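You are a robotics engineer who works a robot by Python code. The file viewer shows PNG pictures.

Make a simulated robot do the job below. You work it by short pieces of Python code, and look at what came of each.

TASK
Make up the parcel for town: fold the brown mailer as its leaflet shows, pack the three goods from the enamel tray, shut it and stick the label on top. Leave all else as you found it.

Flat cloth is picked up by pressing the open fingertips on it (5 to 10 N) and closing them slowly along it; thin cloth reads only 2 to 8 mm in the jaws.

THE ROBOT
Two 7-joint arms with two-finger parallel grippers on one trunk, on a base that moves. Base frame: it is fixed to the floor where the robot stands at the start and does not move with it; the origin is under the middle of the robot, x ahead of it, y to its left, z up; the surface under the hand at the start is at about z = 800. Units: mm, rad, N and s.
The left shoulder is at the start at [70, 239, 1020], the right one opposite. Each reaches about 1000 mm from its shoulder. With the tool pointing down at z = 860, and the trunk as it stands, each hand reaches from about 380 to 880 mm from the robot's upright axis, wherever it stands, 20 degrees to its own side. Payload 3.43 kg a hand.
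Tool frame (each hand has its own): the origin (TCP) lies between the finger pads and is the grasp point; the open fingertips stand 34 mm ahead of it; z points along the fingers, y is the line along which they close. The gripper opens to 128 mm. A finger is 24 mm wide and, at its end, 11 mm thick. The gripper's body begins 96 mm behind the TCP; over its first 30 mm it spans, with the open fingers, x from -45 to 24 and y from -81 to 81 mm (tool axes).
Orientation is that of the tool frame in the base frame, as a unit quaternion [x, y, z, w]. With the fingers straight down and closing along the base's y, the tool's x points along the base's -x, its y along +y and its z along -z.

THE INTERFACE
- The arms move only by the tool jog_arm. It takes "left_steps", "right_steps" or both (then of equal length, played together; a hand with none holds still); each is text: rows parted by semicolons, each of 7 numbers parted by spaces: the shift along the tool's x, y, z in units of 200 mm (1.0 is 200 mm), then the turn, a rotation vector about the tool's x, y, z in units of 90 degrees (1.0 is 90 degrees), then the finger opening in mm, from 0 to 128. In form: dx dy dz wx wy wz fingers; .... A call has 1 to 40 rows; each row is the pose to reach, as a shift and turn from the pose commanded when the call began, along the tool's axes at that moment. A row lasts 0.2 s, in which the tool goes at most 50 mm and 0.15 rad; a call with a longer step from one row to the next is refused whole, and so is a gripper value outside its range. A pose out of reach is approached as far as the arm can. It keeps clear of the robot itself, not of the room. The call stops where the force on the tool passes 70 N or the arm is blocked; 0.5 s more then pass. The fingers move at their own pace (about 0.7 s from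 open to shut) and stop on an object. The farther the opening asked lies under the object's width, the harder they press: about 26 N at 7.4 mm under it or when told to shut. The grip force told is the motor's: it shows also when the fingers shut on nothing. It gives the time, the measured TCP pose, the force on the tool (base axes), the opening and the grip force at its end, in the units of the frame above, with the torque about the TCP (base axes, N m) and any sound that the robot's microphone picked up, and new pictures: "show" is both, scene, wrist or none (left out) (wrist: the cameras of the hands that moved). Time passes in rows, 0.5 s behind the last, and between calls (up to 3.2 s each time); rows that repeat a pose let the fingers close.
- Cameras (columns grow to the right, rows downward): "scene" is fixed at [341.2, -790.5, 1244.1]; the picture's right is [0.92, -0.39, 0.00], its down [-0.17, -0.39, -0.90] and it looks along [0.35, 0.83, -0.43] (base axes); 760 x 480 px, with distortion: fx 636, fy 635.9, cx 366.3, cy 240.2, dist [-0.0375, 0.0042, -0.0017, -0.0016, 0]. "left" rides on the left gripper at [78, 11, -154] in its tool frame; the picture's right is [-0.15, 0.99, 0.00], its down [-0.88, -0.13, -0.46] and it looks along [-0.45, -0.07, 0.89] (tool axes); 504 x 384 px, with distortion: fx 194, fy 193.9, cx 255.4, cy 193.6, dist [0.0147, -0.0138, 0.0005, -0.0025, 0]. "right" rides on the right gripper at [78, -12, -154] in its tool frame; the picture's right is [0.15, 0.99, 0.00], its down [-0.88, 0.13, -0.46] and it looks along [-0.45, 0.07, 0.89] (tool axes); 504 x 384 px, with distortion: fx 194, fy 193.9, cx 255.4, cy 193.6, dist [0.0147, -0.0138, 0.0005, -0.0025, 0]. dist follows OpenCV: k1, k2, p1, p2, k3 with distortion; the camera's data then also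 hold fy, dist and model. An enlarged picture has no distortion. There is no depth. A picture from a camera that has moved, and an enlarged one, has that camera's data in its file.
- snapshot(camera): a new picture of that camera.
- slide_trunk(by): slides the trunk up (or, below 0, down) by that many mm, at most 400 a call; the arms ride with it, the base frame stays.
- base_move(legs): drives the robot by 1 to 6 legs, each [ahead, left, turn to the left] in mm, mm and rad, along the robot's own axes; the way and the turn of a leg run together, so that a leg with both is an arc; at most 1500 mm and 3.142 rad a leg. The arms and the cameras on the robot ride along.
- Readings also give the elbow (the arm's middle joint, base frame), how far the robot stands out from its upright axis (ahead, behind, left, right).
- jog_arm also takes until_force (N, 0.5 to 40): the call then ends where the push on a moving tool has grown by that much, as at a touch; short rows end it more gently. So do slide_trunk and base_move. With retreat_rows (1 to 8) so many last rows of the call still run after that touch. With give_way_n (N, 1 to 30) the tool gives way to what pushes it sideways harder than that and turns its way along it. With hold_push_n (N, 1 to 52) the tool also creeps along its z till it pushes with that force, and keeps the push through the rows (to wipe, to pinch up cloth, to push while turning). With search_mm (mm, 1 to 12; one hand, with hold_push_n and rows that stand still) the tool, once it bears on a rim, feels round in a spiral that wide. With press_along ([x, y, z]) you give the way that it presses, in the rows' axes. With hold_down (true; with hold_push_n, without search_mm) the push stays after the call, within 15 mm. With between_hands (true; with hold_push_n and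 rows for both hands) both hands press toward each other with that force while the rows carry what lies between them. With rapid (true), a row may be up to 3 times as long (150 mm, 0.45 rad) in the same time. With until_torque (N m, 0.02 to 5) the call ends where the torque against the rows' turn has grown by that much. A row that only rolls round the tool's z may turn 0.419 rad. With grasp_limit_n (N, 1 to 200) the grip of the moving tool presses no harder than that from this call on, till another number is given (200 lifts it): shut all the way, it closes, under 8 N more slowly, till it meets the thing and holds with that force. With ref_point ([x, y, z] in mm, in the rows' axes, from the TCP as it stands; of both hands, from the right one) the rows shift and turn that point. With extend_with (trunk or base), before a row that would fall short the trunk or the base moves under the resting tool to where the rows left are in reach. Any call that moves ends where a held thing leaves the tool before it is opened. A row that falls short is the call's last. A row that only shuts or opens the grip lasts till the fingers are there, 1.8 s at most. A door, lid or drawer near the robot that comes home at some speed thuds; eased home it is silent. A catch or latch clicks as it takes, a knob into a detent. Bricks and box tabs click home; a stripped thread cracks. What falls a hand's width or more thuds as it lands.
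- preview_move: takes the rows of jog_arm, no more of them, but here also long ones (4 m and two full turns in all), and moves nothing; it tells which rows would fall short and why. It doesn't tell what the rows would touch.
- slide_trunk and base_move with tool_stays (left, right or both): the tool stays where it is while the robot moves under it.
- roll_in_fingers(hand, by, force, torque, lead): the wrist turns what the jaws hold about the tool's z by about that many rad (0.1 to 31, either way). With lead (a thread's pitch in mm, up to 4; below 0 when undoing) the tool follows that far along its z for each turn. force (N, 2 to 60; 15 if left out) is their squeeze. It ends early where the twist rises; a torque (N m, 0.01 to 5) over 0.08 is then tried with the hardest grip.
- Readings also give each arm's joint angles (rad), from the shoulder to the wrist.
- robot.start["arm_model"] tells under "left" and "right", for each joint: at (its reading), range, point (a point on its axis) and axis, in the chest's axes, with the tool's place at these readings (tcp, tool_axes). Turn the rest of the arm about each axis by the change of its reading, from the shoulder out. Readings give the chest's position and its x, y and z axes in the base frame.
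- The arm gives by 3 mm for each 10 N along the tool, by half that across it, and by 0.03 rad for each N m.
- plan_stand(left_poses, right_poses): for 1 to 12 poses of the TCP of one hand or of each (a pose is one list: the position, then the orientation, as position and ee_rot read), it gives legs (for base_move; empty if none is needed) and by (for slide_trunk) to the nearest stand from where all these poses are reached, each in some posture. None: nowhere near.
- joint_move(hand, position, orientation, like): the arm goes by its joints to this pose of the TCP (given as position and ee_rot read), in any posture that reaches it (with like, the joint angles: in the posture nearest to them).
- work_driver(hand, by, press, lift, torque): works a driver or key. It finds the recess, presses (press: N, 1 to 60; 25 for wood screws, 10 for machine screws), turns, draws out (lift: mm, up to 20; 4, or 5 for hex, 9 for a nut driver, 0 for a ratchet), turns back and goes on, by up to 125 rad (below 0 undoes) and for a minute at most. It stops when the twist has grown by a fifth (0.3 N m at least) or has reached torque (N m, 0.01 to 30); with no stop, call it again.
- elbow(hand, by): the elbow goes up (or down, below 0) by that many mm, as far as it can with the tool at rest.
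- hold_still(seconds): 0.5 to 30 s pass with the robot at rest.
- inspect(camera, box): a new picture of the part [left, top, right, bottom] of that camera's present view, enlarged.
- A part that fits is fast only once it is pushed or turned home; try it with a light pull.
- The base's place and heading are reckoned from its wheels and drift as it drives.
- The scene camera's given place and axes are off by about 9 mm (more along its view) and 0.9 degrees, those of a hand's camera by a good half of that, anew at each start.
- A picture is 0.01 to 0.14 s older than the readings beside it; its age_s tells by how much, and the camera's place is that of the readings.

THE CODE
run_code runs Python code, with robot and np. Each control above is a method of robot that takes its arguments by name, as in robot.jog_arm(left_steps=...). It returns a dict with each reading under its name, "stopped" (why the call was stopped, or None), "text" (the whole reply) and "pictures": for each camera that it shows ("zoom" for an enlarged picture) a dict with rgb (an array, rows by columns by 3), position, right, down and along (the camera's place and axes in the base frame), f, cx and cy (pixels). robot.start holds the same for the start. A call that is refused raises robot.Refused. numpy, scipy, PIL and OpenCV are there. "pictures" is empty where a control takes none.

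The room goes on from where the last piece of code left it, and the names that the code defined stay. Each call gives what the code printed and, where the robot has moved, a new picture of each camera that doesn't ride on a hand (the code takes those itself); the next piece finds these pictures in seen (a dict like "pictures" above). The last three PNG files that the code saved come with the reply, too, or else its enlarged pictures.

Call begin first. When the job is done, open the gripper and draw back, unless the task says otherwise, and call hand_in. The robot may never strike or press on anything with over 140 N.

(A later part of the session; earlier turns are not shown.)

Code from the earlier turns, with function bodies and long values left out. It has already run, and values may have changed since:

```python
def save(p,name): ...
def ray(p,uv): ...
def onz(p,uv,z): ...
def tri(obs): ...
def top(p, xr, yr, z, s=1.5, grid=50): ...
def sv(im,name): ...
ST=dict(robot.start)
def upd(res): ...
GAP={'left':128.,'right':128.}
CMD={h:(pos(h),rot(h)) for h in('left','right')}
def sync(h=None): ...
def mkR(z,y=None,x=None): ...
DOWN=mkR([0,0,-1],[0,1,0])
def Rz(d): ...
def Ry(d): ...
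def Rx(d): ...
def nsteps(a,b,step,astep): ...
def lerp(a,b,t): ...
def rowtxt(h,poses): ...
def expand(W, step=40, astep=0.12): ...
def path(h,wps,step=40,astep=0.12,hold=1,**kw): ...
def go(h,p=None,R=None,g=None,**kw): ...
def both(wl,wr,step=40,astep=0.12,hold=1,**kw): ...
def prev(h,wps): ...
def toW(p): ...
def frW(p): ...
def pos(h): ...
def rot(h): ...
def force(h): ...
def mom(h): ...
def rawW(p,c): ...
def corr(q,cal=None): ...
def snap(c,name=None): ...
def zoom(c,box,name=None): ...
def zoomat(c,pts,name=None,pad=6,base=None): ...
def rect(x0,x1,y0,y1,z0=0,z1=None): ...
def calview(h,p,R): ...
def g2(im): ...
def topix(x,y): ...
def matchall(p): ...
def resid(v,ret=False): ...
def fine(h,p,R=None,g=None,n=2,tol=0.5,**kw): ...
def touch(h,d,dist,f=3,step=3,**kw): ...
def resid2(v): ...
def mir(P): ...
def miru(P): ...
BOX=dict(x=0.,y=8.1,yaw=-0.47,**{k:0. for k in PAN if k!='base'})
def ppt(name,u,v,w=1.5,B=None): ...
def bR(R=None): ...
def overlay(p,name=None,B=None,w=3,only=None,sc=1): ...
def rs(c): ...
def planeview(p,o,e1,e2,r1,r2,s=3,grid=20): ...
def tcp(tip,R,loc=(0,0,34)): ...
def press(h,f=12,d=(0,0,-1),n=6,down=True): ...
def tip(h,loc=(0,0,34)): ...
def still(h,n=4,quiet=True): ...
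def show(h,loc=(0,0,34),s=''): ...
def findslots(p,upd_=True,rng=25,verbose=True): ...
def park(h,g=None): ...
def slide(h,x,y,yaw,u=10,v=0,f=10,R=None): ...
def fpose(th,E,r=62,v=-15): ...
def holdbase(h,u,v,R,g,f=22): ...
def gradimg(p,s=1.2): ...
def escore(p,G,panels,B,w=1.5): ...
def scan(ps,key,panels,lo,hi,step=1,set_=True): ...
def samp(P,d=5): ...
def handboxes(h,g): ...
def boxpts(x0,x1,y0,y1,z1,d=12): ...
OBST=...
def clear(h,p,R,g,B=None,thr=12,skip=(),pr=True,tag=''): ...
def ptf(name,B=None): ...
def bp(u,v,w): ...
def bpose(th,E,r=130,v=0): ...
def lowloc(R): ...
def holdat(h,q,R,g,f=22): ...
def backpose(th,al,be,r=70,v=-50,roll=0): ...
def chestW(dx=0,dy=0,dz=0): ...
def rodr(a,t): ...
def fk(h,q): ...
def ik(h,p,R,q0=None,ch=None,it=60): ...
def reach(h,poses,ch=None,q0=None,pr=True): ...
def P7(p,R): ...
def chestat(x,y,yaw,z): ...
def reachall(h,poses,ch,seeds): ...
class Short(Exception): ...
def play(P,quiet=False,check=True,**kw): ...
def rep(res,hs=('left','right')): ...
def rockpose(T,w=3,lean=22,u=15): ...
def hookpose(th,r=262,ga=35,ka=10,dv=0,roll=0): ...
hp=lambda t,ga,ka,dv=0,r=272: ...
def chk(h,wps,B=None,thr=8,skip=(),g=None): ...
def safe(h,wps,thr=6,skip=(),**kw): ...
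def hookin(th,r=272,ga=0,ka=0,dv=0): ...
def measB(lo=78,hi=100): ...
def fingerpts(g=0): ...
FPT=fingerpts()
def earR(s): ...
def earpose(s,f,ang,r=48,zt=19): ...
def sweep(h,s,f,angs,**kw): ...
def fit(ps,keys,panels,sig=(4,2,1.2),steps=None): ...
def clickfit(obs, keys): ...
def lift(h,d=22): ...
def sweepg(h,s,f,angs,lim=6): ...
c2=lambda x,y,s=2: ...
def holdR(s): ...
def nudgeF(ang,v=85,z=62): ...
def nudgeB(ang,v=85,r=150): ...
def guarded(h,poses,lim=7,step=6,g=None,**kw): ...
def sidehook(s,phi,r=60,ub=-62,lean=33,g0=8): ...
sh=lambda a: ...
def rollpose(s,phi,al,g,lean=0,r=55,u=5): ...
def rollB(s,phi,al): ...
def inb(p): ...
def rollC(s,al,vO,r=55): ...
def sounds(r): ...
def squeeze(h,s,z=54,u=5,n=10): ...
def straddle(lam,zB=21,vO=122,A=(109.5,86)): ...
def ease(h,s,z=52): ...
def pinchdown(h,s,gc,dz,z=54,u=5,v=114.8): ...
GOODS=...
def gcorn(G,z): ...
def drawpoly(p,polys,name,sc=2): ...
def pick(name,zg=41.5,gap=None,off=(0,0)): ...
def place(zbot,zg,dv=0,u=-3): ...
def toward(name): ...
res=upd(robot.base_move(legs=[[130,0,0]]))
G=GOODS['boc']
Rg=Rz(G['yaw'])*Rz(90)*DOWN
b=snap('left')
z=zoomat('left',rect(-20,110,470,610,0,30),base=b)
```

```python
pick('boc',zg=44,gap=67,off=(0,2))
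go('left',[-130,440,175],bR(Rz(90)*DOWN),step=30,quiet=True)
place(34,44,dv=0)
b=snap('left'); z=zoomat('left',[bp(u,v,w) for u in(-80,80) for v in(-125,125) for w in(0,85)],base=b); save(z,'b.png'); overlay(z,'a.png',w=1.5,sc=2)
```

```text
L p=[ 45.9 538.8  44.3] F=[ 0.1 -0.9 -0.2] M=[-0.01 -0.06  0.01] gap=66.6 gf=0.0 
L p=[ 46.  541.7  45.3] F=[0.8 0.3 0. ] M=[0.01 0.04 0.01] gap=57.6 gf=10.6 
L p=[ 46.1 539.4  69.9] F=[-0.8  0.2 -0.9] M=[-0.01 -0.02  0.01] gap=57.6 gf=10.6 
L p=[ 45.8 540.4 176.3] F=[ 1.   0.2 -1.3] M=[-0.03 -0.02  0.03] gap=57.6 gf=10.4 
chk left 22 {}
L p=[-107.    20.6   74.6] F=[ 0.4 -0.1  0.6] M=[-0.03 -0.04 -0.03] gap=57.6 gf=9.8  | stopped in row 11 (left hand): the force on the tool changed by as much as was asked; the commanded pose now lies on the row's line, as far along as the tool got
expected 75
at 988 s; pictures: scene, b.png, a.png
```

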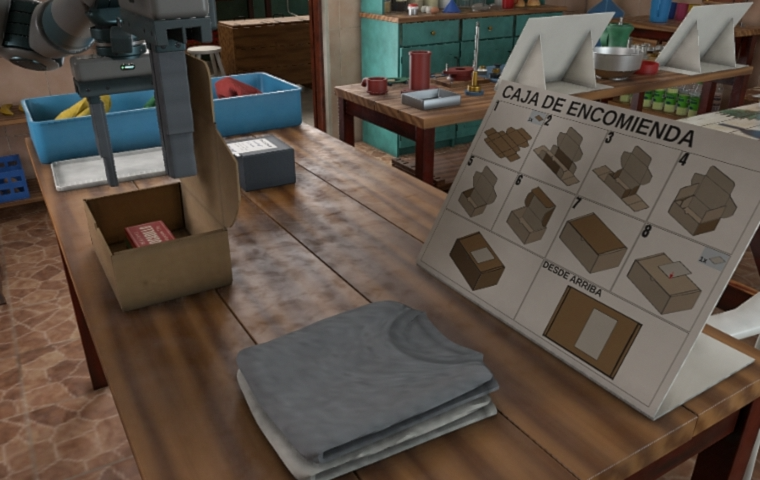

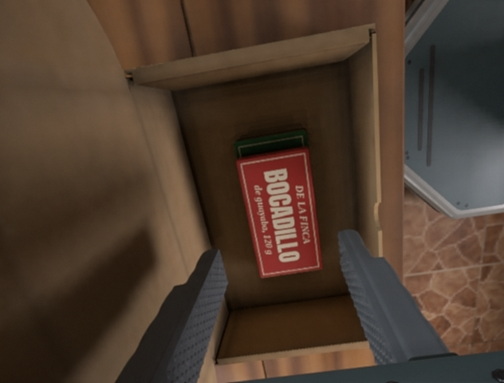

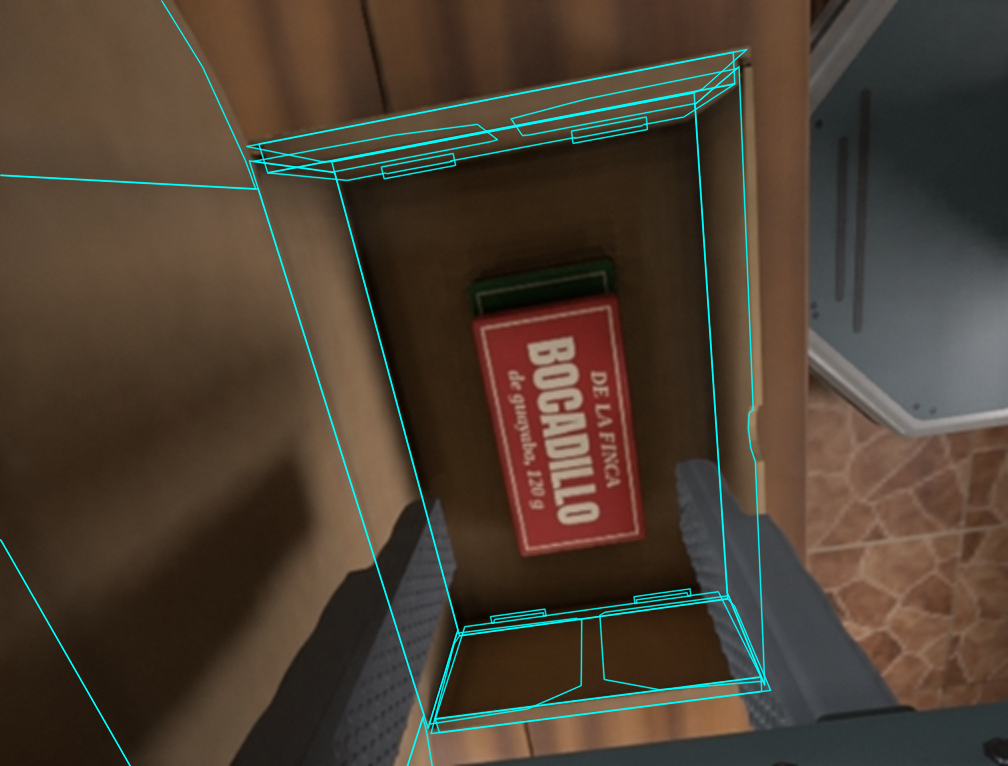

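```python
BOX['x']=-106.3
def stackpts():
    return np.array([bp(u,v,w) for u in np.linspace(-34,28,6) for v in np.linspace(-62,62,10) for w in(20,54)])
OBST['goods']=stackpts()
OBST['tray']=boxpts(-195,105,435,640,12)
def sideholdR(s): return bR(Rx(-85*s)*Rz(90*s)*DOWN)
def sidehold_pose(s,u=-8,dz=0):
    R=sideholdR(s); return tcp(bp(u,s*115,86.5+dz),R,(-12,0,34)),R
def wingpose(s,ang,r=50,sl=48):
    R=earR(s); Rl,tl=ptf('lid'); L=Rl.inv().apply(R.apply(FPT-[0,0,34]))
    def place(phi):
        a=np.radians(phi); return np.array([160+sl,s*(107+r*np.cos(a)),1.5+r*np.sin(a)])
    def got(phi):
        Q=L+place(phi); a=Q[:,2]-1.5; b=s*Q[:,1]-107; rad=np.hypot(a,b)
        m=(rad<np.interp(Q[:,0],[162,163,172,195,224,276,302],[0,8,31,56,73,73,0])); an=np.degrees(np.arctan2(a,b)); an=np.where(an<-100,an+360,an)
        return (an+np.degrees(1.5/rad))[m].max()
    lo,hi=-60,170
    for i in range(25):
        mid=(lo+hi)/2
        if got(mid)<ang: lo=mid
        else: hi=mid
    return tcp(Rl.apply(place(lo))+tl,R),R
for s,h in((-1,'right'),(1,'left')):
    clear(h,*sidehold_pose(s),90,thr=15,tag=h)
for a in(-14,0,45,90,135):
    p,R=wingpose(1,a); clear('left',p,R,0,{**BOX,'wL':max(a,0)},thr=15,tag=(a,np.round(p)))
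sync()
p,R=sidehold_pose(-1)
wR=[([-140,-300,260],bR(Rx(30)*Rz(-60)*DOWN),90),(p+[0,-60,50],R,90),(p+[0,0,12],R,90)]
chk('right',wR); prev('right',wR)
reach('left',[wingpose(1,a) for a in(-14,45,90,135)])
```

```text
right {'tip-/F': 9.8, 'tip-/eFR': 3.4, 'tip+/eBR': 3.7, 'tip+/sR': 0.8, 'tip-/sR': 0.8, 'tip+/tR': 0.6, 'tip-/tR': 0.6, 'tip+/iR': 3.0, 'tip-/iR': 3.0}
left {'tip+/F': 9.8, 'tip+/eFL': 3.4, 'tip-/eBL': 3.7, 'tip+/sL': 0.8, 'tip-/sL': 0.8, 'tip+/tL': 0.7, 'tip-/tL': 0.7, 'tip+/iL': 3.0, 'tip-/iL': 3.0}
(-14, array([  9., 189., 152.])) {}
(0, array([-14., 203., 153.])) {'tip+/wL': 0.0, 'tip-/wL': 11.0, 'fing+/wL': 0.9, 'fing-/wL': 11.1}
(45, array([-51., 199., 154.])) {'tip+/wL': 0.4, 'tip-/wL': 8.0}
(90, array([-76., 163., 154.])) {'tip+/wL': 0.1, 'tip-/wL': 0.3}
(135, array([-71., 131., 154.])) {'tip+/wL': 8.0, 'tip-/wL': 0.3}
chk right 27 {}
every row is in reach
err 0.0 q [ 0.75  0.7  -0.75  1.39  1.85 -1.28  1.88] minmargin 0.72 j 6 elbow [-310.  493.  281.]
err 0.0 q [ 0.63  0.81 -0.72  1.61  1.86 -1.21  1.95] minmargin 0.8 j 6 elbow [-358.  532.  280.]
err 0.0 q [ 0.61  0.82 -0.76  1.73  1.81 -1.13  2.04] minmargin 0.78 j 4 elbow [-364.  533.  277.]
err 0.0 q [ 0.65  0.78 -0.82  1.74  1.77 -1.09  2.1 ] minmargin 0.78 j 4 elbow [-347.  518.  273.]
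at 988 s; pictures: scene
```

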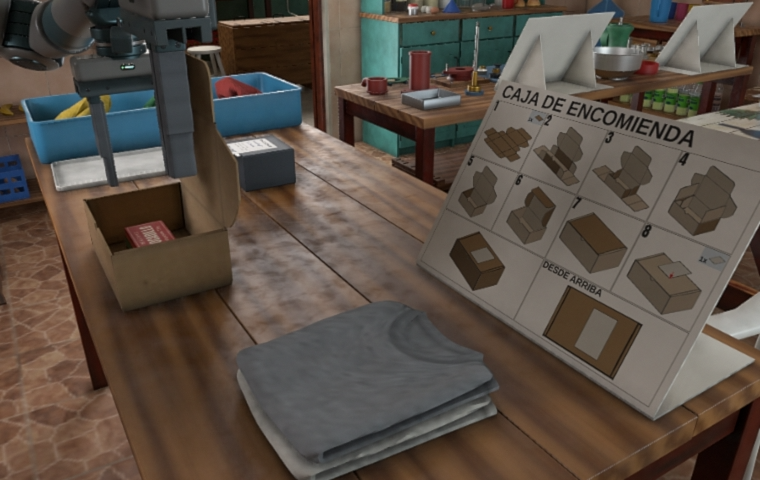

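```python
safe('left',[(bp(-25,0,180),None,0),(bp(-30,260,200),earR(1),0)])
path('right',wR,quiet=True)
p,R=sidehold_pose(-1); p=p+[0,3,0]
fine('right',p+[0,0,8],R,90)
b=snap('right'); z=zoomat('right',[bp(u,v,w) for u in(-80,80) for v in(-125,0) for w in(80,100)],base=b); overlay(z,'a.png',w=1.5,sc=2)
r=touch('right',[0,0,-1],14,3,1.5); assert r['stopped']
press('right',25)
print(inb(tip('right',(-12,0,34))))
b=snap('right'); overlay(b,'b.png',w=1.5,sc=2)
```

```text
chk left 16 {}
R p=[-116.  -124.6  103.1] F=[ 0.  -0.6  0.3] M=[ 0.01  0.01 -0.02] gap=89.7 gf=0.1  | stopped in row 8 (right hand): the force on the tool changed by as much as was asked; the commanded pose now lies on the row's line, as far along as the tool got
R p=[-115.2 -125.8   98.9] F=[-3.2 -3.7 24.8] M=[ 0.75  0.23 -0.17] gap=89.7 gf=0.0 
[  -8.864 -112.617   84.842]
at 1002 s; pictures: scene, a.png, b.png
```

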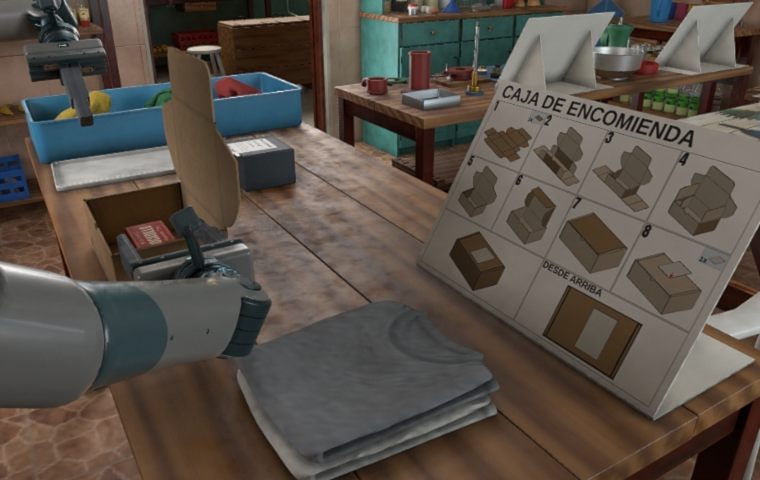

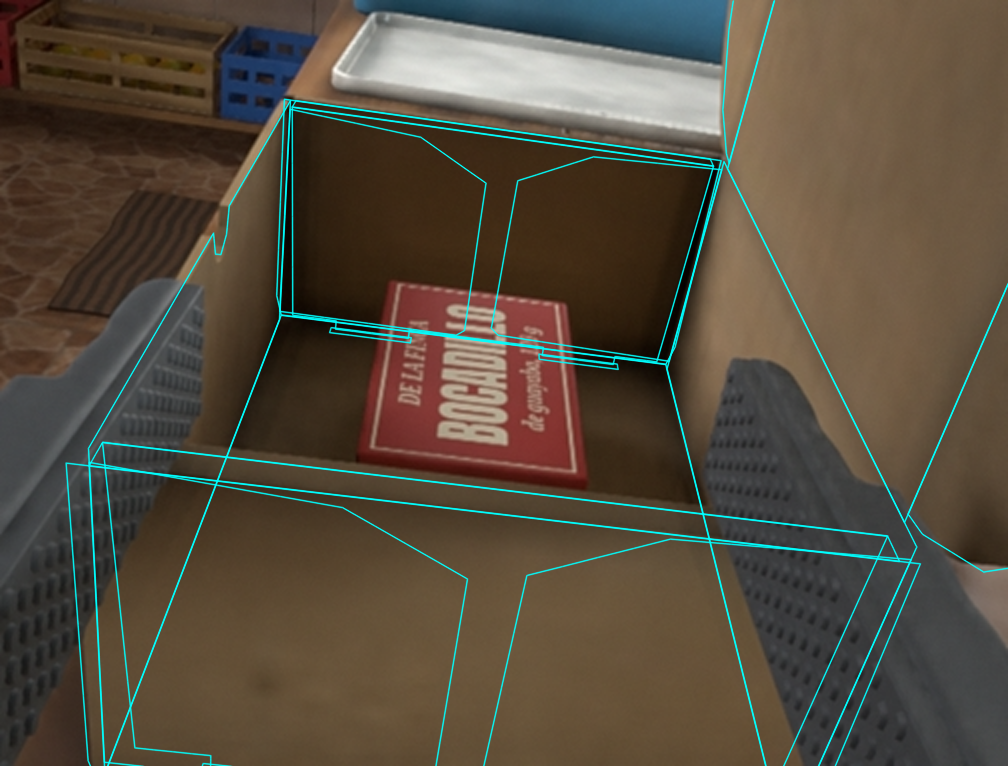

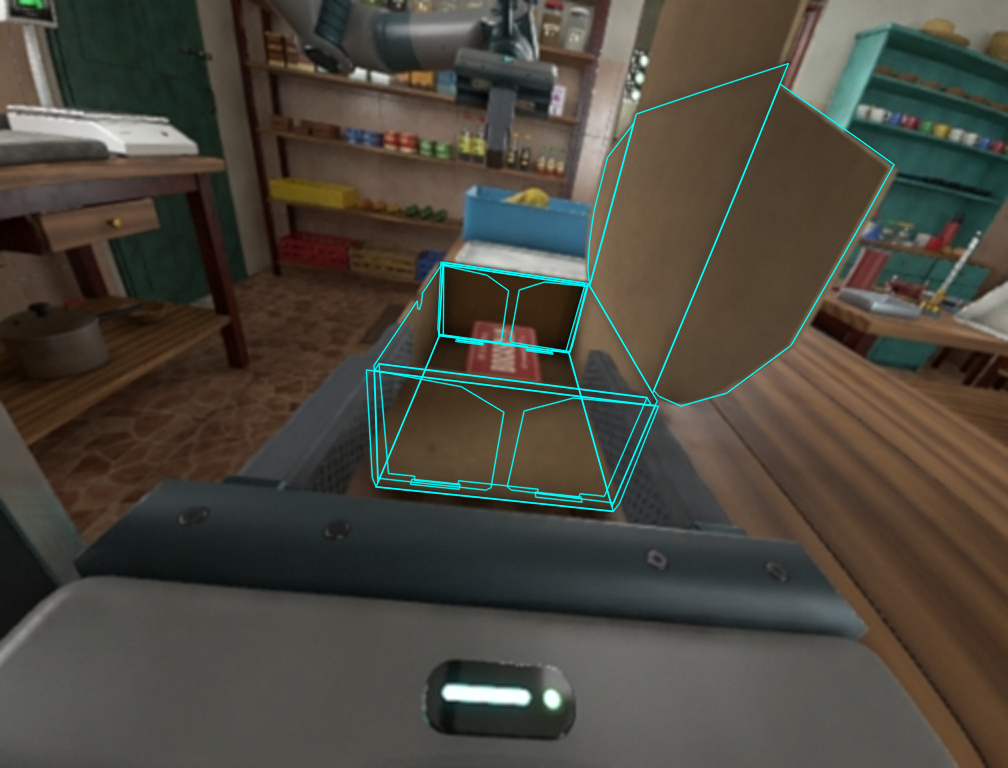

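```python
sync('left')
p,R=wingpose(1,-16)
safe('left',[(bp(-20,290,190),earR(1),0),(p+[0,80,30],R,0),(p,R,0)])
fine('left',p,R)
ok=guarded('left',[wingpose(1,a) for a in(0,15,30,45)],lim=6)
overlay(snap('right'),'a.png',{**BOX,'wL':45},w=1.5,sc=2)
if ok: ok=guarded('left',[wingpose(1,a) for a in(60,75,90,105,120,133)],lim=6)
overlay(snap('left'),'b.png',{**BOX,'wL':133},w=1.5,sc=2)
if ok:
    path('left',[wingpose(1,a) for a in(120,105,90,75,62)],step=8,hold=2,quiet=True)
    overlay(snap('left'),'c.png',{**BOX,'wL':92},w=1.5,sc=2)
```

```text
chk left 15 {}
[[0.2, 0.5, 0.0], [1.0, -0.8, -0.4], [2.2, 1.3, -1.9], [3.4, 1.3, -2.1]]
[[3.7, 1.5, -2.1], [1.8, 2.0, -2.0], [1.2, 2.1, 0.0], [2.0, 3.4, -0.7], [1.2, 5.0, -0.5], [-0.9, 3.9, 1.1]]
at 1021 s; pictures: scene, a.png, b.png, c.png
```

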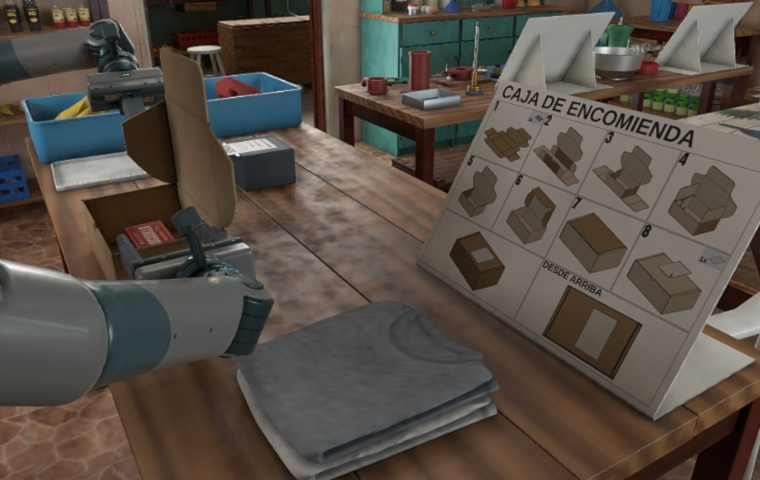

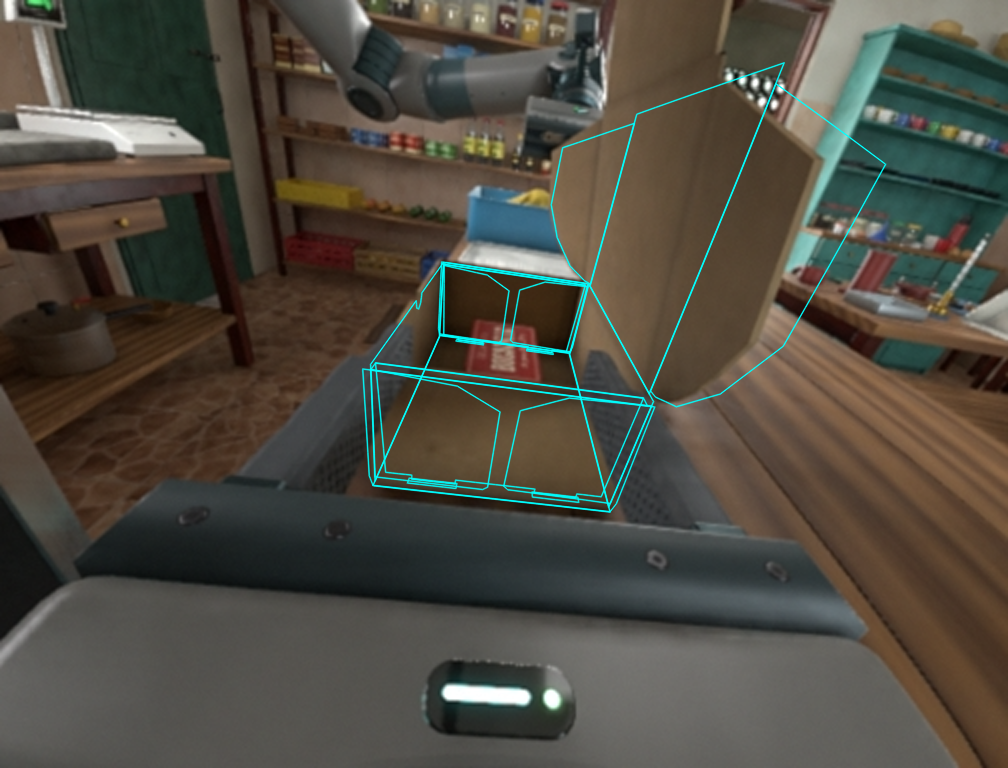

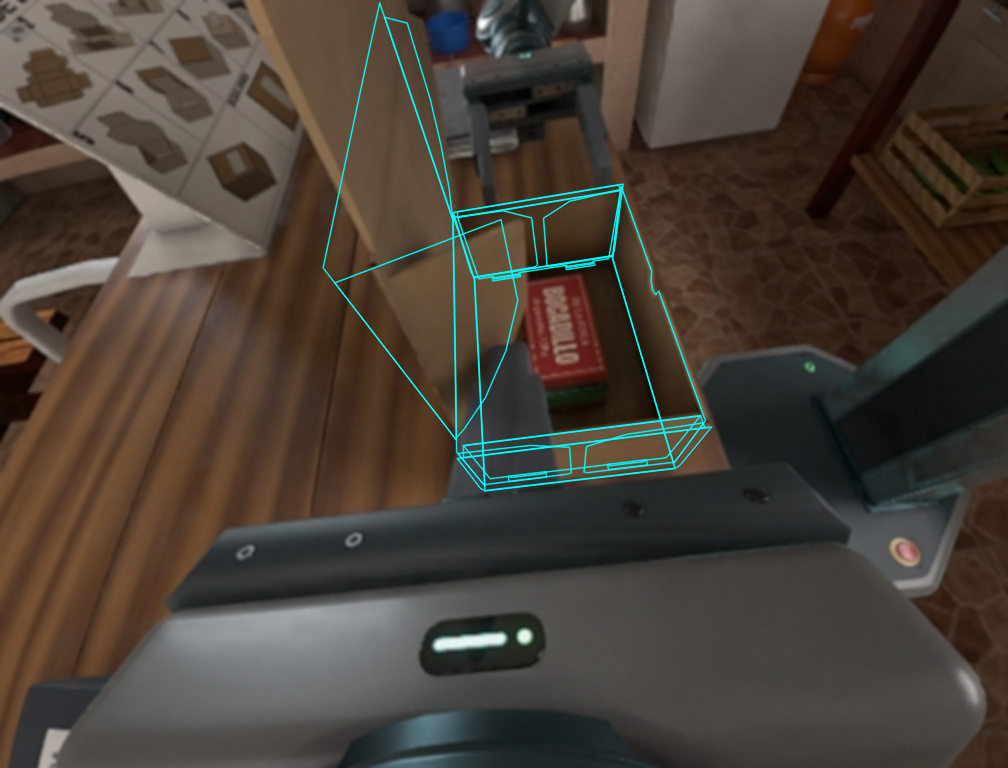

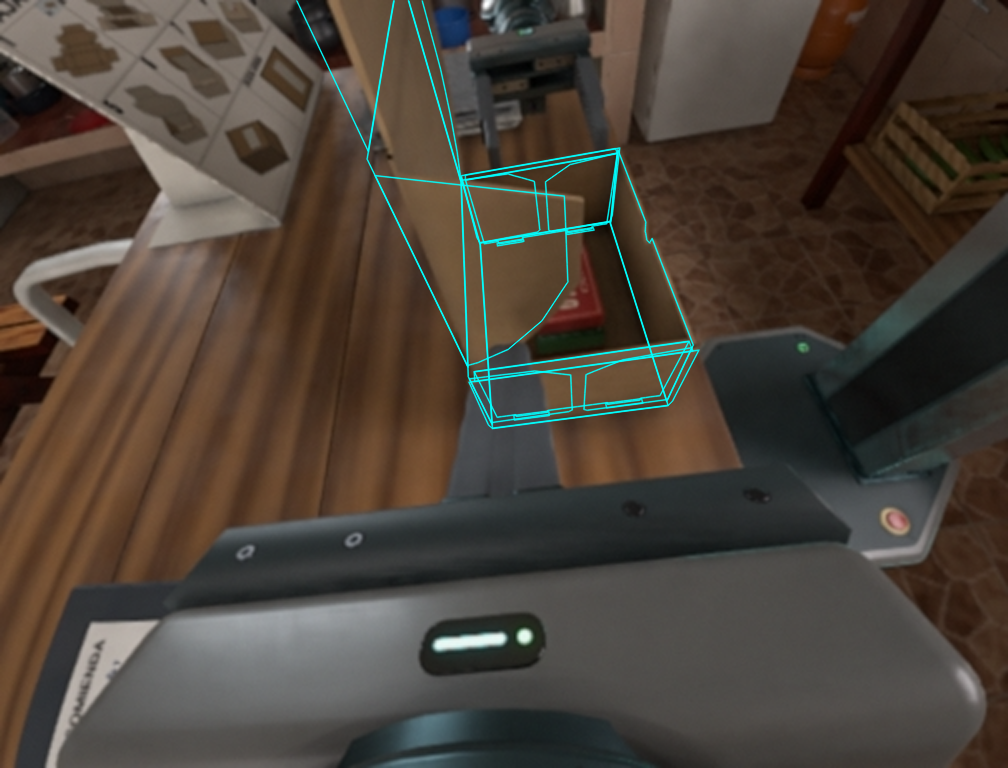

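```python
BOX.update(wL=90,lid=2)
p0,R0=CMD['left']
safe('left',[(p0+[-50,50,30],R0,0),(bp(-70,150,230),bR(Rz(30)*DOWN),0),(bp(-50,90,260),bR(DOWN),128)],hold=3)
b=snap('left'); zA=zoomat('left',[bp(u,v,w) for u in(-80,80) for v in(-125,125) for w in(0,85)]+[bp(76,107,232),bp(0,107,210)],base=b); overlay(zA,'a.png',w=1.5,sc=2)
zB=zoomat('left',[bp(76,95,232),bp(0,120,210),bp(0,95,150),bp(76,120,86),bp(76,120,232)],base=b,pad=10); overlay(zB,'b.png',w=1.5,sc=2)
```

```text
chk left 24 {}
at 1025 s; pictures: scene, a.png, b.png
```

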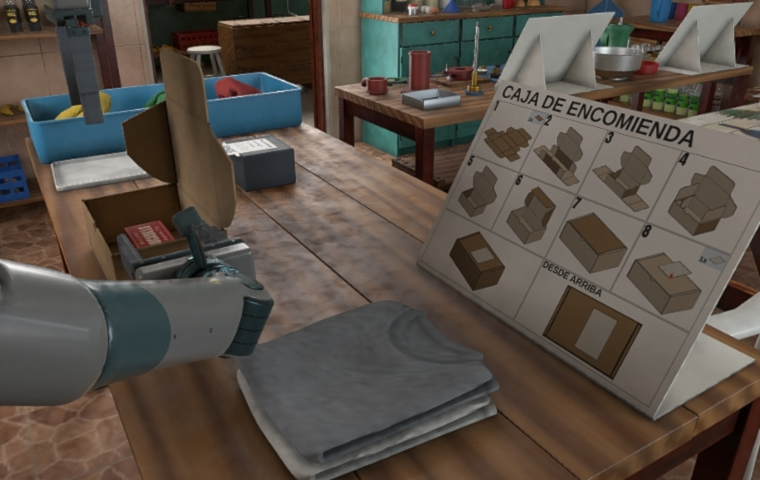

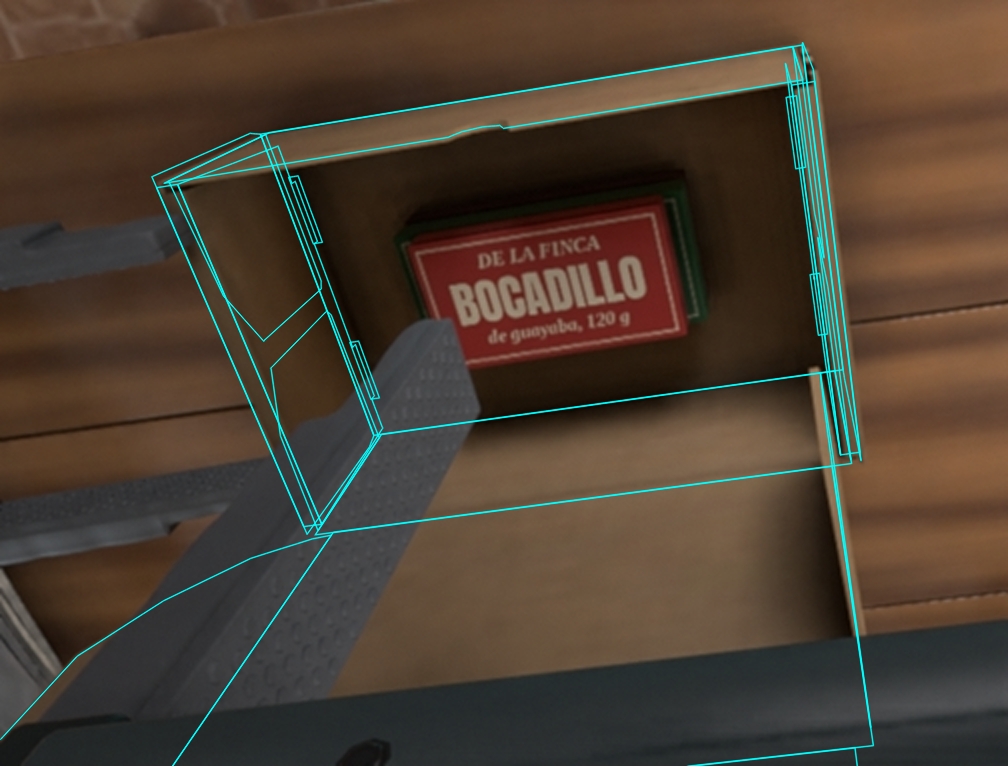

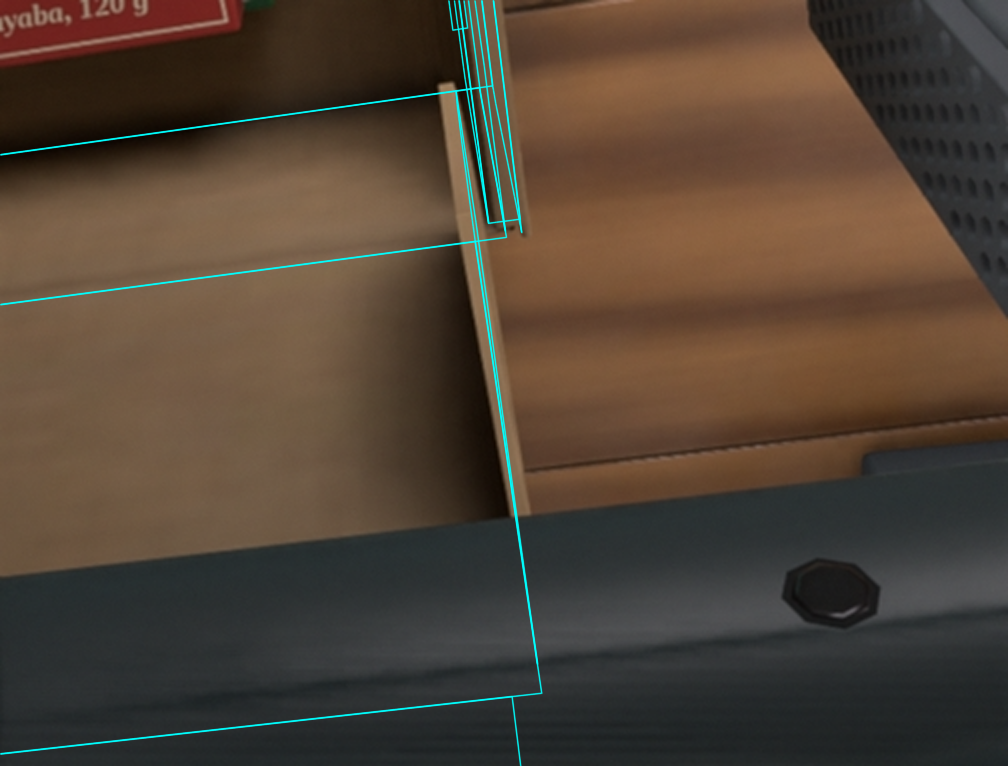

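```python
BOX.update(wL=93,y=21.3,lid=2.5)
lift('right'); p=pos('right')
safe('right',[(p+[0,-60,20],None,None),(bp(-30,-270,190),earR(-1),0)],thr=3)
p,R=sidehold_pose(1)
safe('left',[(bp(-70,190,240),bR(Rx(-30)*Rz(45)*DOWN),90),(p+[0,60,50],R,90),(p+[0,0,12],R,90)],thr=3)
fine('left',p+[0,0,8],R,90)
b=snap('left'); z=zoomat('left',[bp(u,v,w) for u in(-80,80) for v in(125,0) for w in(80,100)],base=b); overlay(z,'a.png',w=1.5,sc=2)
r=touch('left',[0,0,-1],14,3,1.5); assert r['stopped']
press('left',25)
print(inb(tip('left',(-12,0,34))))
p,R=wingpose(-1,-18)
safe('right',[(p+[0,-80,30],R,0),(p,R,0)])
fine('right',p,R)
ok=guarded('right',[wingpose(-1,a) for a in(0,15,30,45,60,75,90,105,120,134)],lim=6)
overlay(snap('right'),'b.png',{**BOX,'wR':134},w=1.5,sc=2)
if ok:
    path('right',[wingpose(-1,a) for a in(120,105,90,75,62)],step=8,hold=2,quiet=True)
    BOX['wR']=92; p0,R0=CMD['right']
    safe('right',[(p0+[-50,-50,30],R0,0),(bp(-70,-150,230),bR(Rz(-30)*DOWN),0),(bp(-50,-90,260),bR(DOWN),128)],hold=3)
    b=snap('right'); zA=zoomat('right',[bp(u,v,w) for u in(-80,80) for v in(-125,125) for w in(0,85)]+[bp(76,-107,232),bp(0,-107,210)],base=b); overlay(zA,'c.png',w=1.5,sc=2)
```

```text
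chk right 10 {}
chk left 27 {}
L p=[-115.1  168.8  102.2] F=[0.5 0.6 0.3] M=[-0.01 -0.03 -0.02] gap=90.0 gf=0.1  | stopped in row 9 (left hand): the force on the tool changed by as much as was asked; the commanded pose now lies on the row's line, as far along as the tool got
L p=[-114.4  168.7  100.8] F=[ 0.2  2.6 22.9] M=[-0.73  0.06 -0.03] gap=90.0 gf=0.0 
[ -8.089 114.202  86.778]
chk right 13 {}
[[0.2, 1.0, -0.5], [2.8, 0.9, 0.7], [3.1, -2.2, -1.6], [2.2, -2.0, -1.7], [2.6, -1.3, -2.3], [2.4, -2.8, -1.2], [1.0, -2.5, -1.3], [2.1, -4.8, -0.9], [0.8, -4.4, 0.1], [-0.5, -4.7, 1.7]]
chk right 24 {}
at 1065 s; pictures: scene, a.png, b.png, c.png
```

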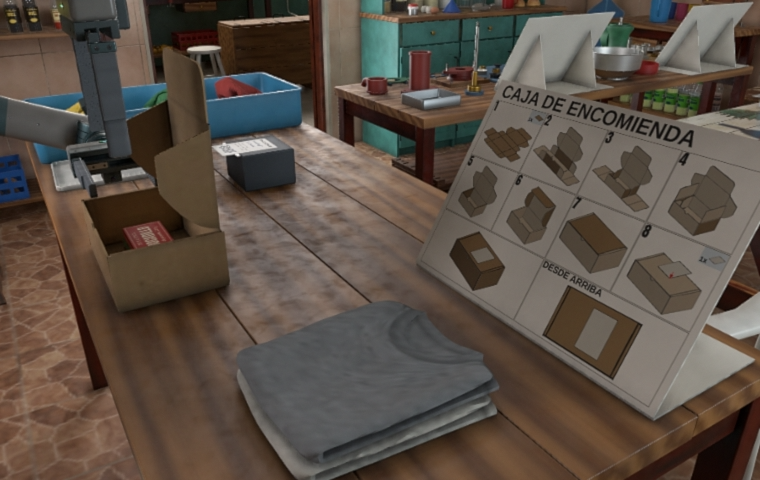

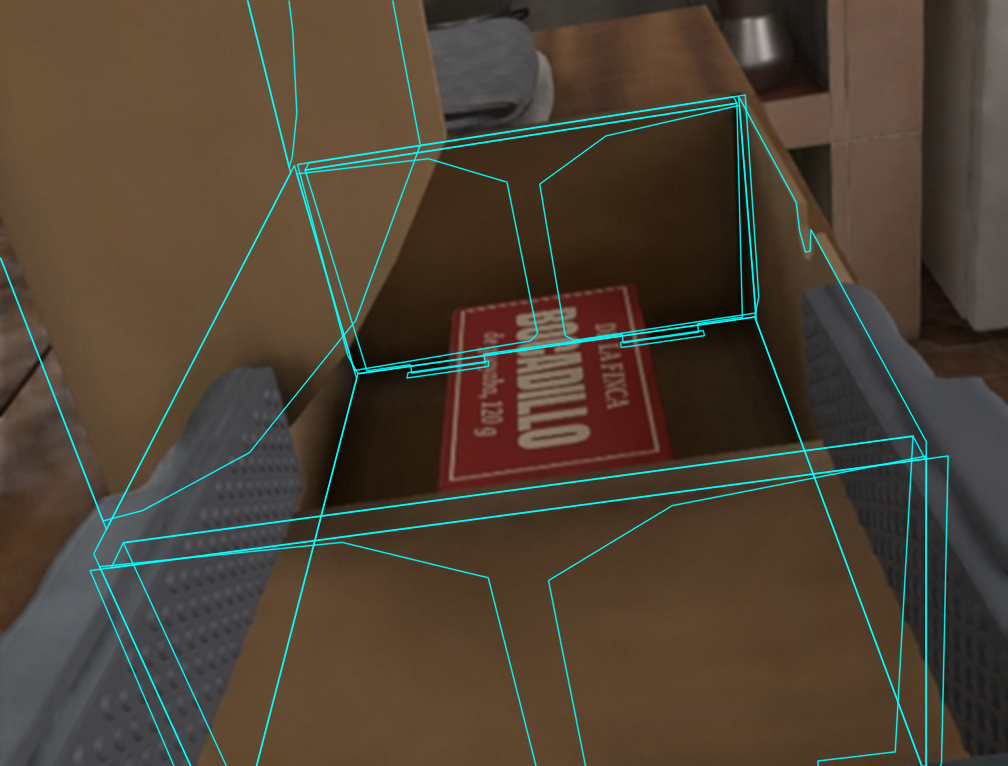

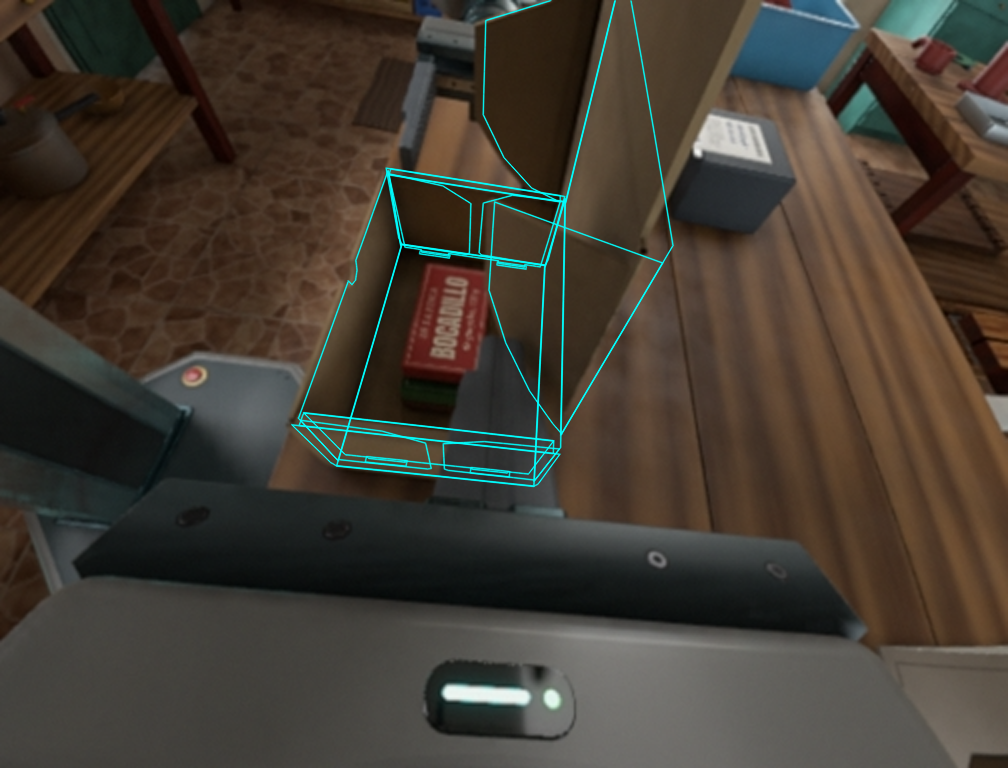

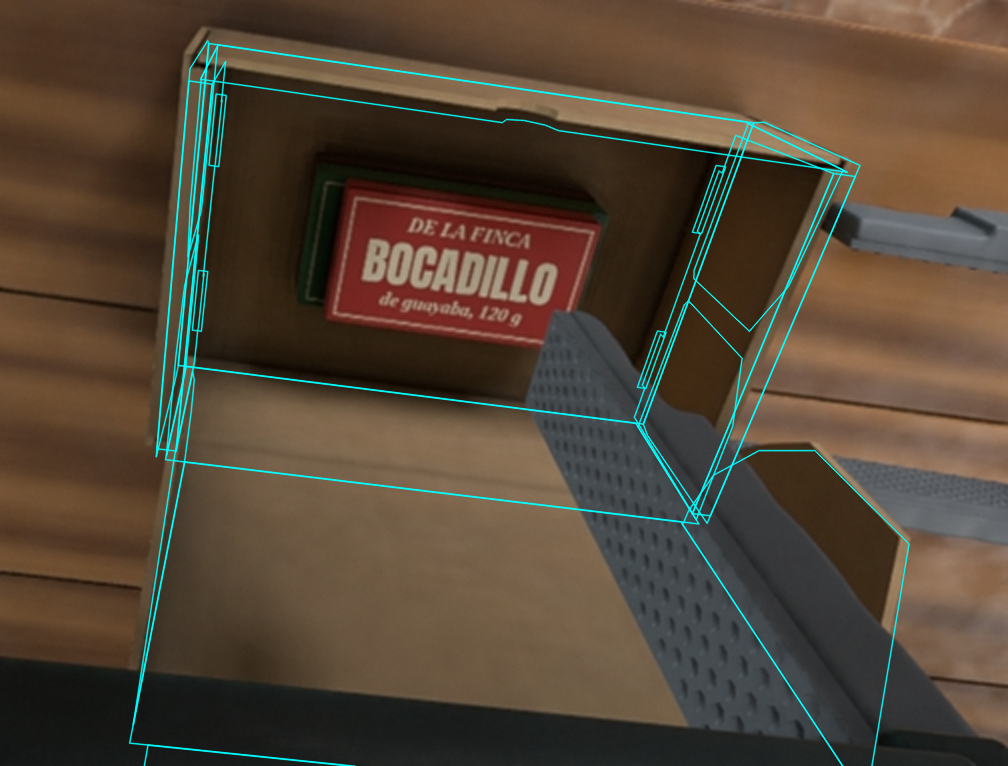

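```python
clickfit([(zA,'F',-160,-115,1.5,c2(200,65)),(zA,'F',-160,115,1.5,c2(842,163)),(zA,'sR',78,-202,0,c2(148,443)),(zA,'F',-76,-115,0,c2(207,28))],['x','y','yaw'])
zz=zoomat('scene',rect(-200,0,-130,150,0,310)); scan(zz,'lid',['wR','wL','tuck'],-5,10,0.5); overlay(zz,'a.png',w=1.5,sc=1.5)
zB=zoomat('right',[bp(76,-95,232),bp(0,-120,210),bp(0,-95,150),bp(76,-120,86),bp(76,-120,232)],pad=10); overlay(zB,'b.png',w=1.5,sc=2,only=['wR','lid','tR']); save(zB,'c.png')
```

```text
clickfit {'x': -110.0, 'y': 18.4, 'yaw': -0.4} res [2.  0.8 1.4 2.9]
lid = 1.5 score 0.484 median 0.331
at 1065 s; pictures: a.png, b.png, c.png
```

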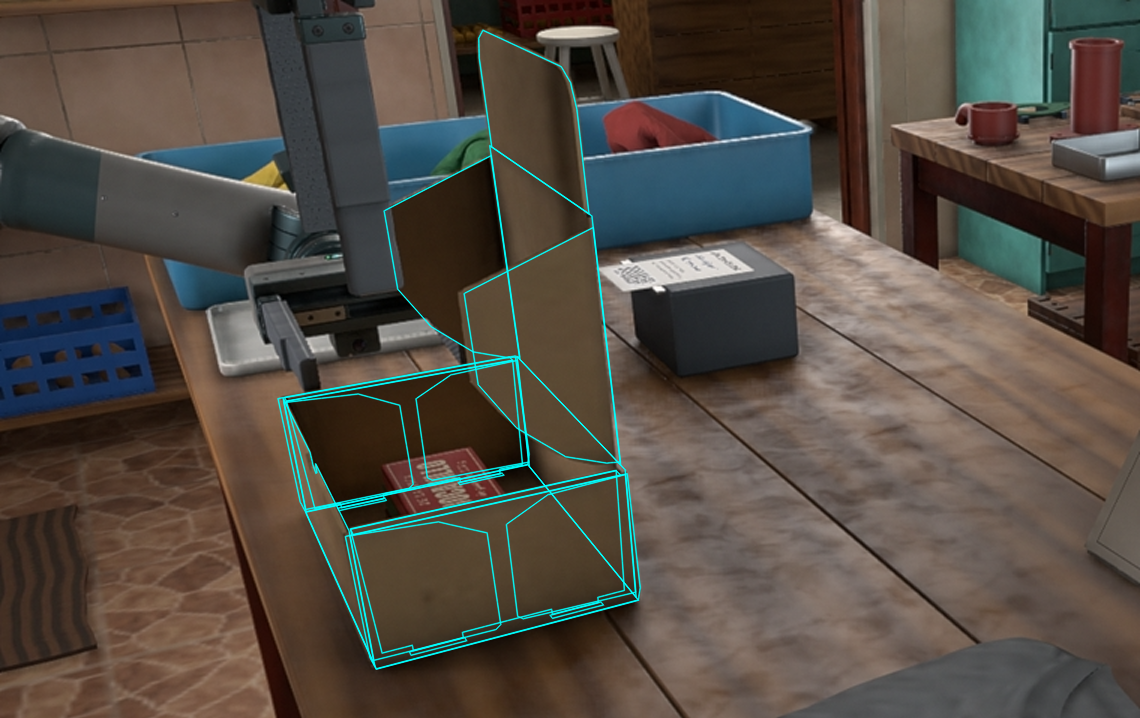

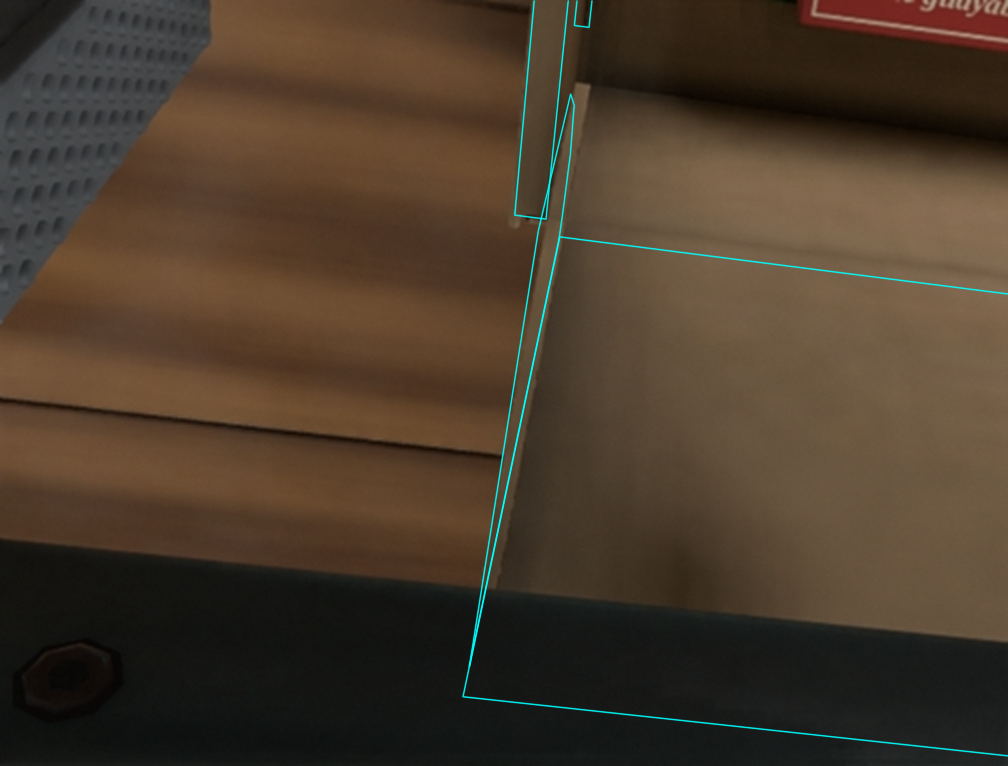

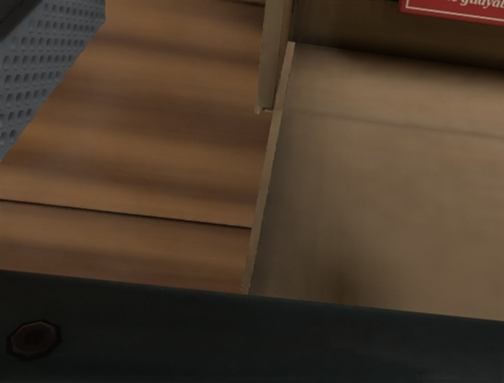

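```python
BOX.update(wR=94,x=-109.5,y=19.3,yaw=-0.6)
def tuckpinch(tau,t=51,v=-25,B=None):
    Bq={**(B or BOX),'tuck':tau}; Rt,tt=ptf('tuck',Bq)
    return Rt.apply([308.5+t,v,1.5])+tt, mkR(Rt.apply([-1,0,0]),x=Rt.apply([0,1,0]))
for tau in(0,30,60,90,110):
    p,R=tuckpinch(tau); clear('right',p,R,3.5,{**BOX,'tuck':tau},thr=15,tag=(tau,np.round(p)))
clear('right',*tuckpinch(78,t=130),30,{**BOX,'tuck':78},thr=15)
p,R=tuckpinch(0,t=125)
w0=[(bp(-40,-70,370),bR(Rz(-45)*DOWN),30),(p,R,30)]
chk('right',w0)
prev('right',w0+[tuckpinch(a) for a in(0,30,60,90,110,80)]+[tuckpinch(78,t=130)])
```

```text
(0, array([-32.,  -7., 285.])) {'tip+/tuck': 0.2, 'tip-/tuck': 0.2, 'fing+/tuck': 0.2, 'fing-/tuck': 0.2}
(30, array([-57.,  -6., 278.])) {'tip+/tuck': 0.2, 'tip-/tuck': 0.2, 'fing+/tuck': 0.2, 'fing-/tuck': 0.2}
(60, array([-76.,  -6., 259.])) {'tip+/tuck': 0.2, 'tip-/tuck': 0.2, 'fing+/tuck': 0.2, 'fing-/tuck': 0.2}
(90, array([-83.,  -6., 234.])) {'tip+/tuck': 0.2, 'tip-/tuck': 0.2, 'fing+/tuck': 0.2, 'fing-/tuck': 0.2}
(110, array([-79.,  -6., 217.])) {'tip-/lid': 10.1, 'tip+/tuck': 0.2, 'tip-/tuck': 0.2, 'fing+/tuck': 0.2, 'fing-/tuck': 0.2}
 {}
chk right 16 {}
right hand would fall short: row 6, 7, 8, 9 (row 6: joint 3, 6 at its end (1 is at the shoulder); short by 8.0 mm and 0.157 rad; another posture of the arm reaches the last pose; with extend_with the robot looks for a place from which the rows are in reach)
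at 1065 s; pictures: scene
```

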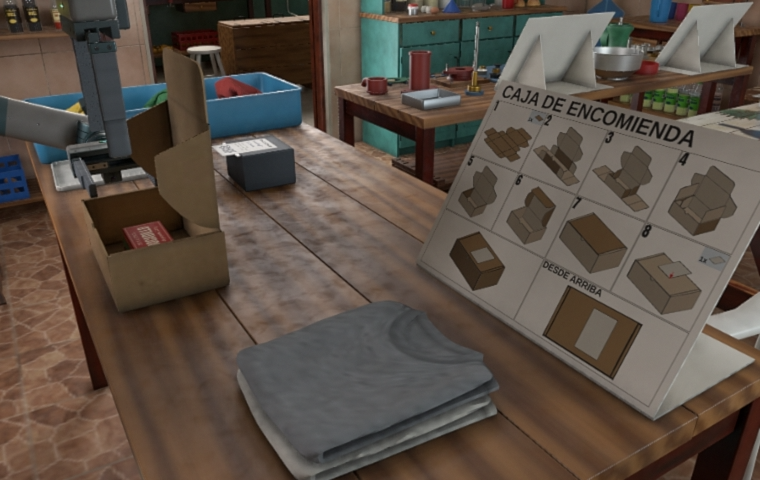

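```python
def tuckpinch(tau,t=44,v=-35,sw=35,back=0,B=None):
    Bq={**(B or BOX),'tuck':tau}; Rt,tt=ptf('tuck',Bq); a=np.radians(sw)
    d=Rt.apply([-np.cos(a),np.sin(a),0])
    return Rt.apply([308.5+t+4,v,1.5])+tt-d*back, mkR(d,x=Rt.apply([np.sin(a),np.cos(a),0]))
for sw in(30,40):
    for tau in(0,90,110):
        p,R=tuckpinch(tau,sw=sw); clear('right',p,R,3.5,{**BOX,'tuck':tau},thr=15,skip=('tuck',),tag=(tau,np.round(p)))
    p,R=tuckpinch(0,sw=sw,back=95)
    w0=[(bp(-30,-100,370),bR(Rz(-45)*DOWN),30),(p,R,30)]
    chk('right',w0)
    prev('right',w0+[tuckpinch(a,sw=sw) for a in(0,30,60,90,110,80)]+[tuckpinch(78,sw=sw,back=95)])
```

```text
(0, array([-32., -17., 282.])) {'tip+/lid': 11.2, 'tip-/lid': 11.2}
(90, array([-80., -16., 234.])) {'tip+/lid': 11.2, 'tip-/lid': 11.1}
(110, array([-77., -16., 218.])) {'tip+/lid': 11.0, 'tip-/lid': 6.4}
chk right 18 {}
right hand would fall short: row 5, 6, 7, 8, 9 (row 5: joint 5 at its end (1 is at the shoulder); short by 5.0 mm and 0.105 rad; the last pose is in reach with the trunk moved by 50.0 mm; with extend_with the robot looks for a place from which the rows are in reach)
(0, array([-32., -17., 282.])) {'tip+/lid': 12.9, 'tip-/lid': 12.9}
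(90, array([-80., -16., 234.])) {'tip+/lid': 12.9, 'tip-/lid': 12.7}
(110, array([-77., -16., 218.])) {'tip+/lid': 12.5, 'tip-/lid': 7.7, 'fing-/wR': 13.1, 'body/wR': 11.7}
chk right 19 {}
every row is in reach
at 1065 s; pictures: scene
```

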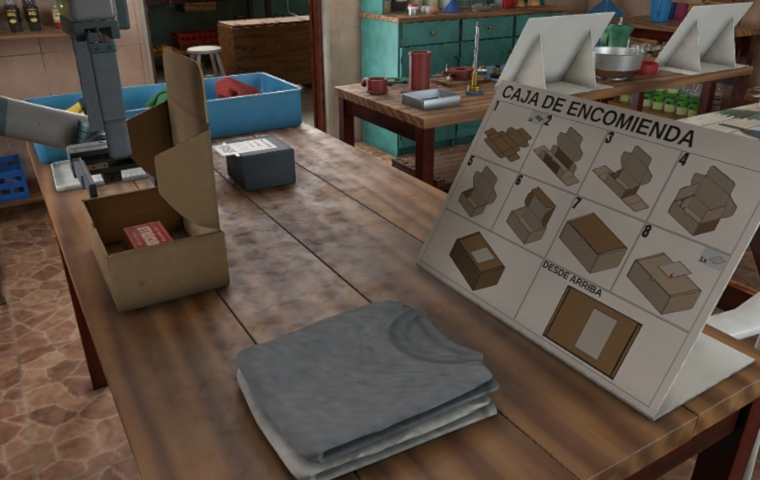

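```python
sync('right')
tp=lambda tau,**k: tuckpinch(tau,sw=40,**k)
path('right',w0,quiet=True)
fine('right',*tp(0,back=60),30)
overlay(snap('right'),'a.png',w=1.5,sc=2)
r=go('right',*tp(0),30,step=6,until_force=3); assert not r['stopped']
fine('right',*tp(0),30)
go('right',None,None,4,hold=3,grasp_limit_n=12)
ok=guarded('right',[tp(a) for a in(12,24,36,48,60)],lim=7)
zz=zoomat('scene',rect(-200,0,-130,150,0,310)); overlay(zz,'b.png',{**BOX,'tuck':60},w=1.5,sc=1.5)
overlay(snap('left'),'c.png',{**BOX,'tuck':60},w=1.5,sc=2); print(ST['right_finger_gap'],ST['right_gripper_force'],mom('right'))
```

```text
R p=[-34.6 -16.2 281.2] F=[-0.3  0.6 -0.3] M=[-0.02  0.01 -0.02] gap=30.2 gf=0.0 
R p=[-31.3 -17.8 280.9] F=[-0.  -0.1 -0.3] M=[ 0.01 -0.    0.  ] gap=4.3 gf=0.0 
[[-0.6, -0.3, -0.2], [-2.6, -0.3, 2.6], [-2.0, -0.1, 0.6], [-1.7, -0.5, 1.9], [-1.2, -0.3, 2.1]]
4.5 3.5 [-0.039  0.218  0.13 ]
at 1087 s; pictures: scene, a.png, b.png, c.png
```

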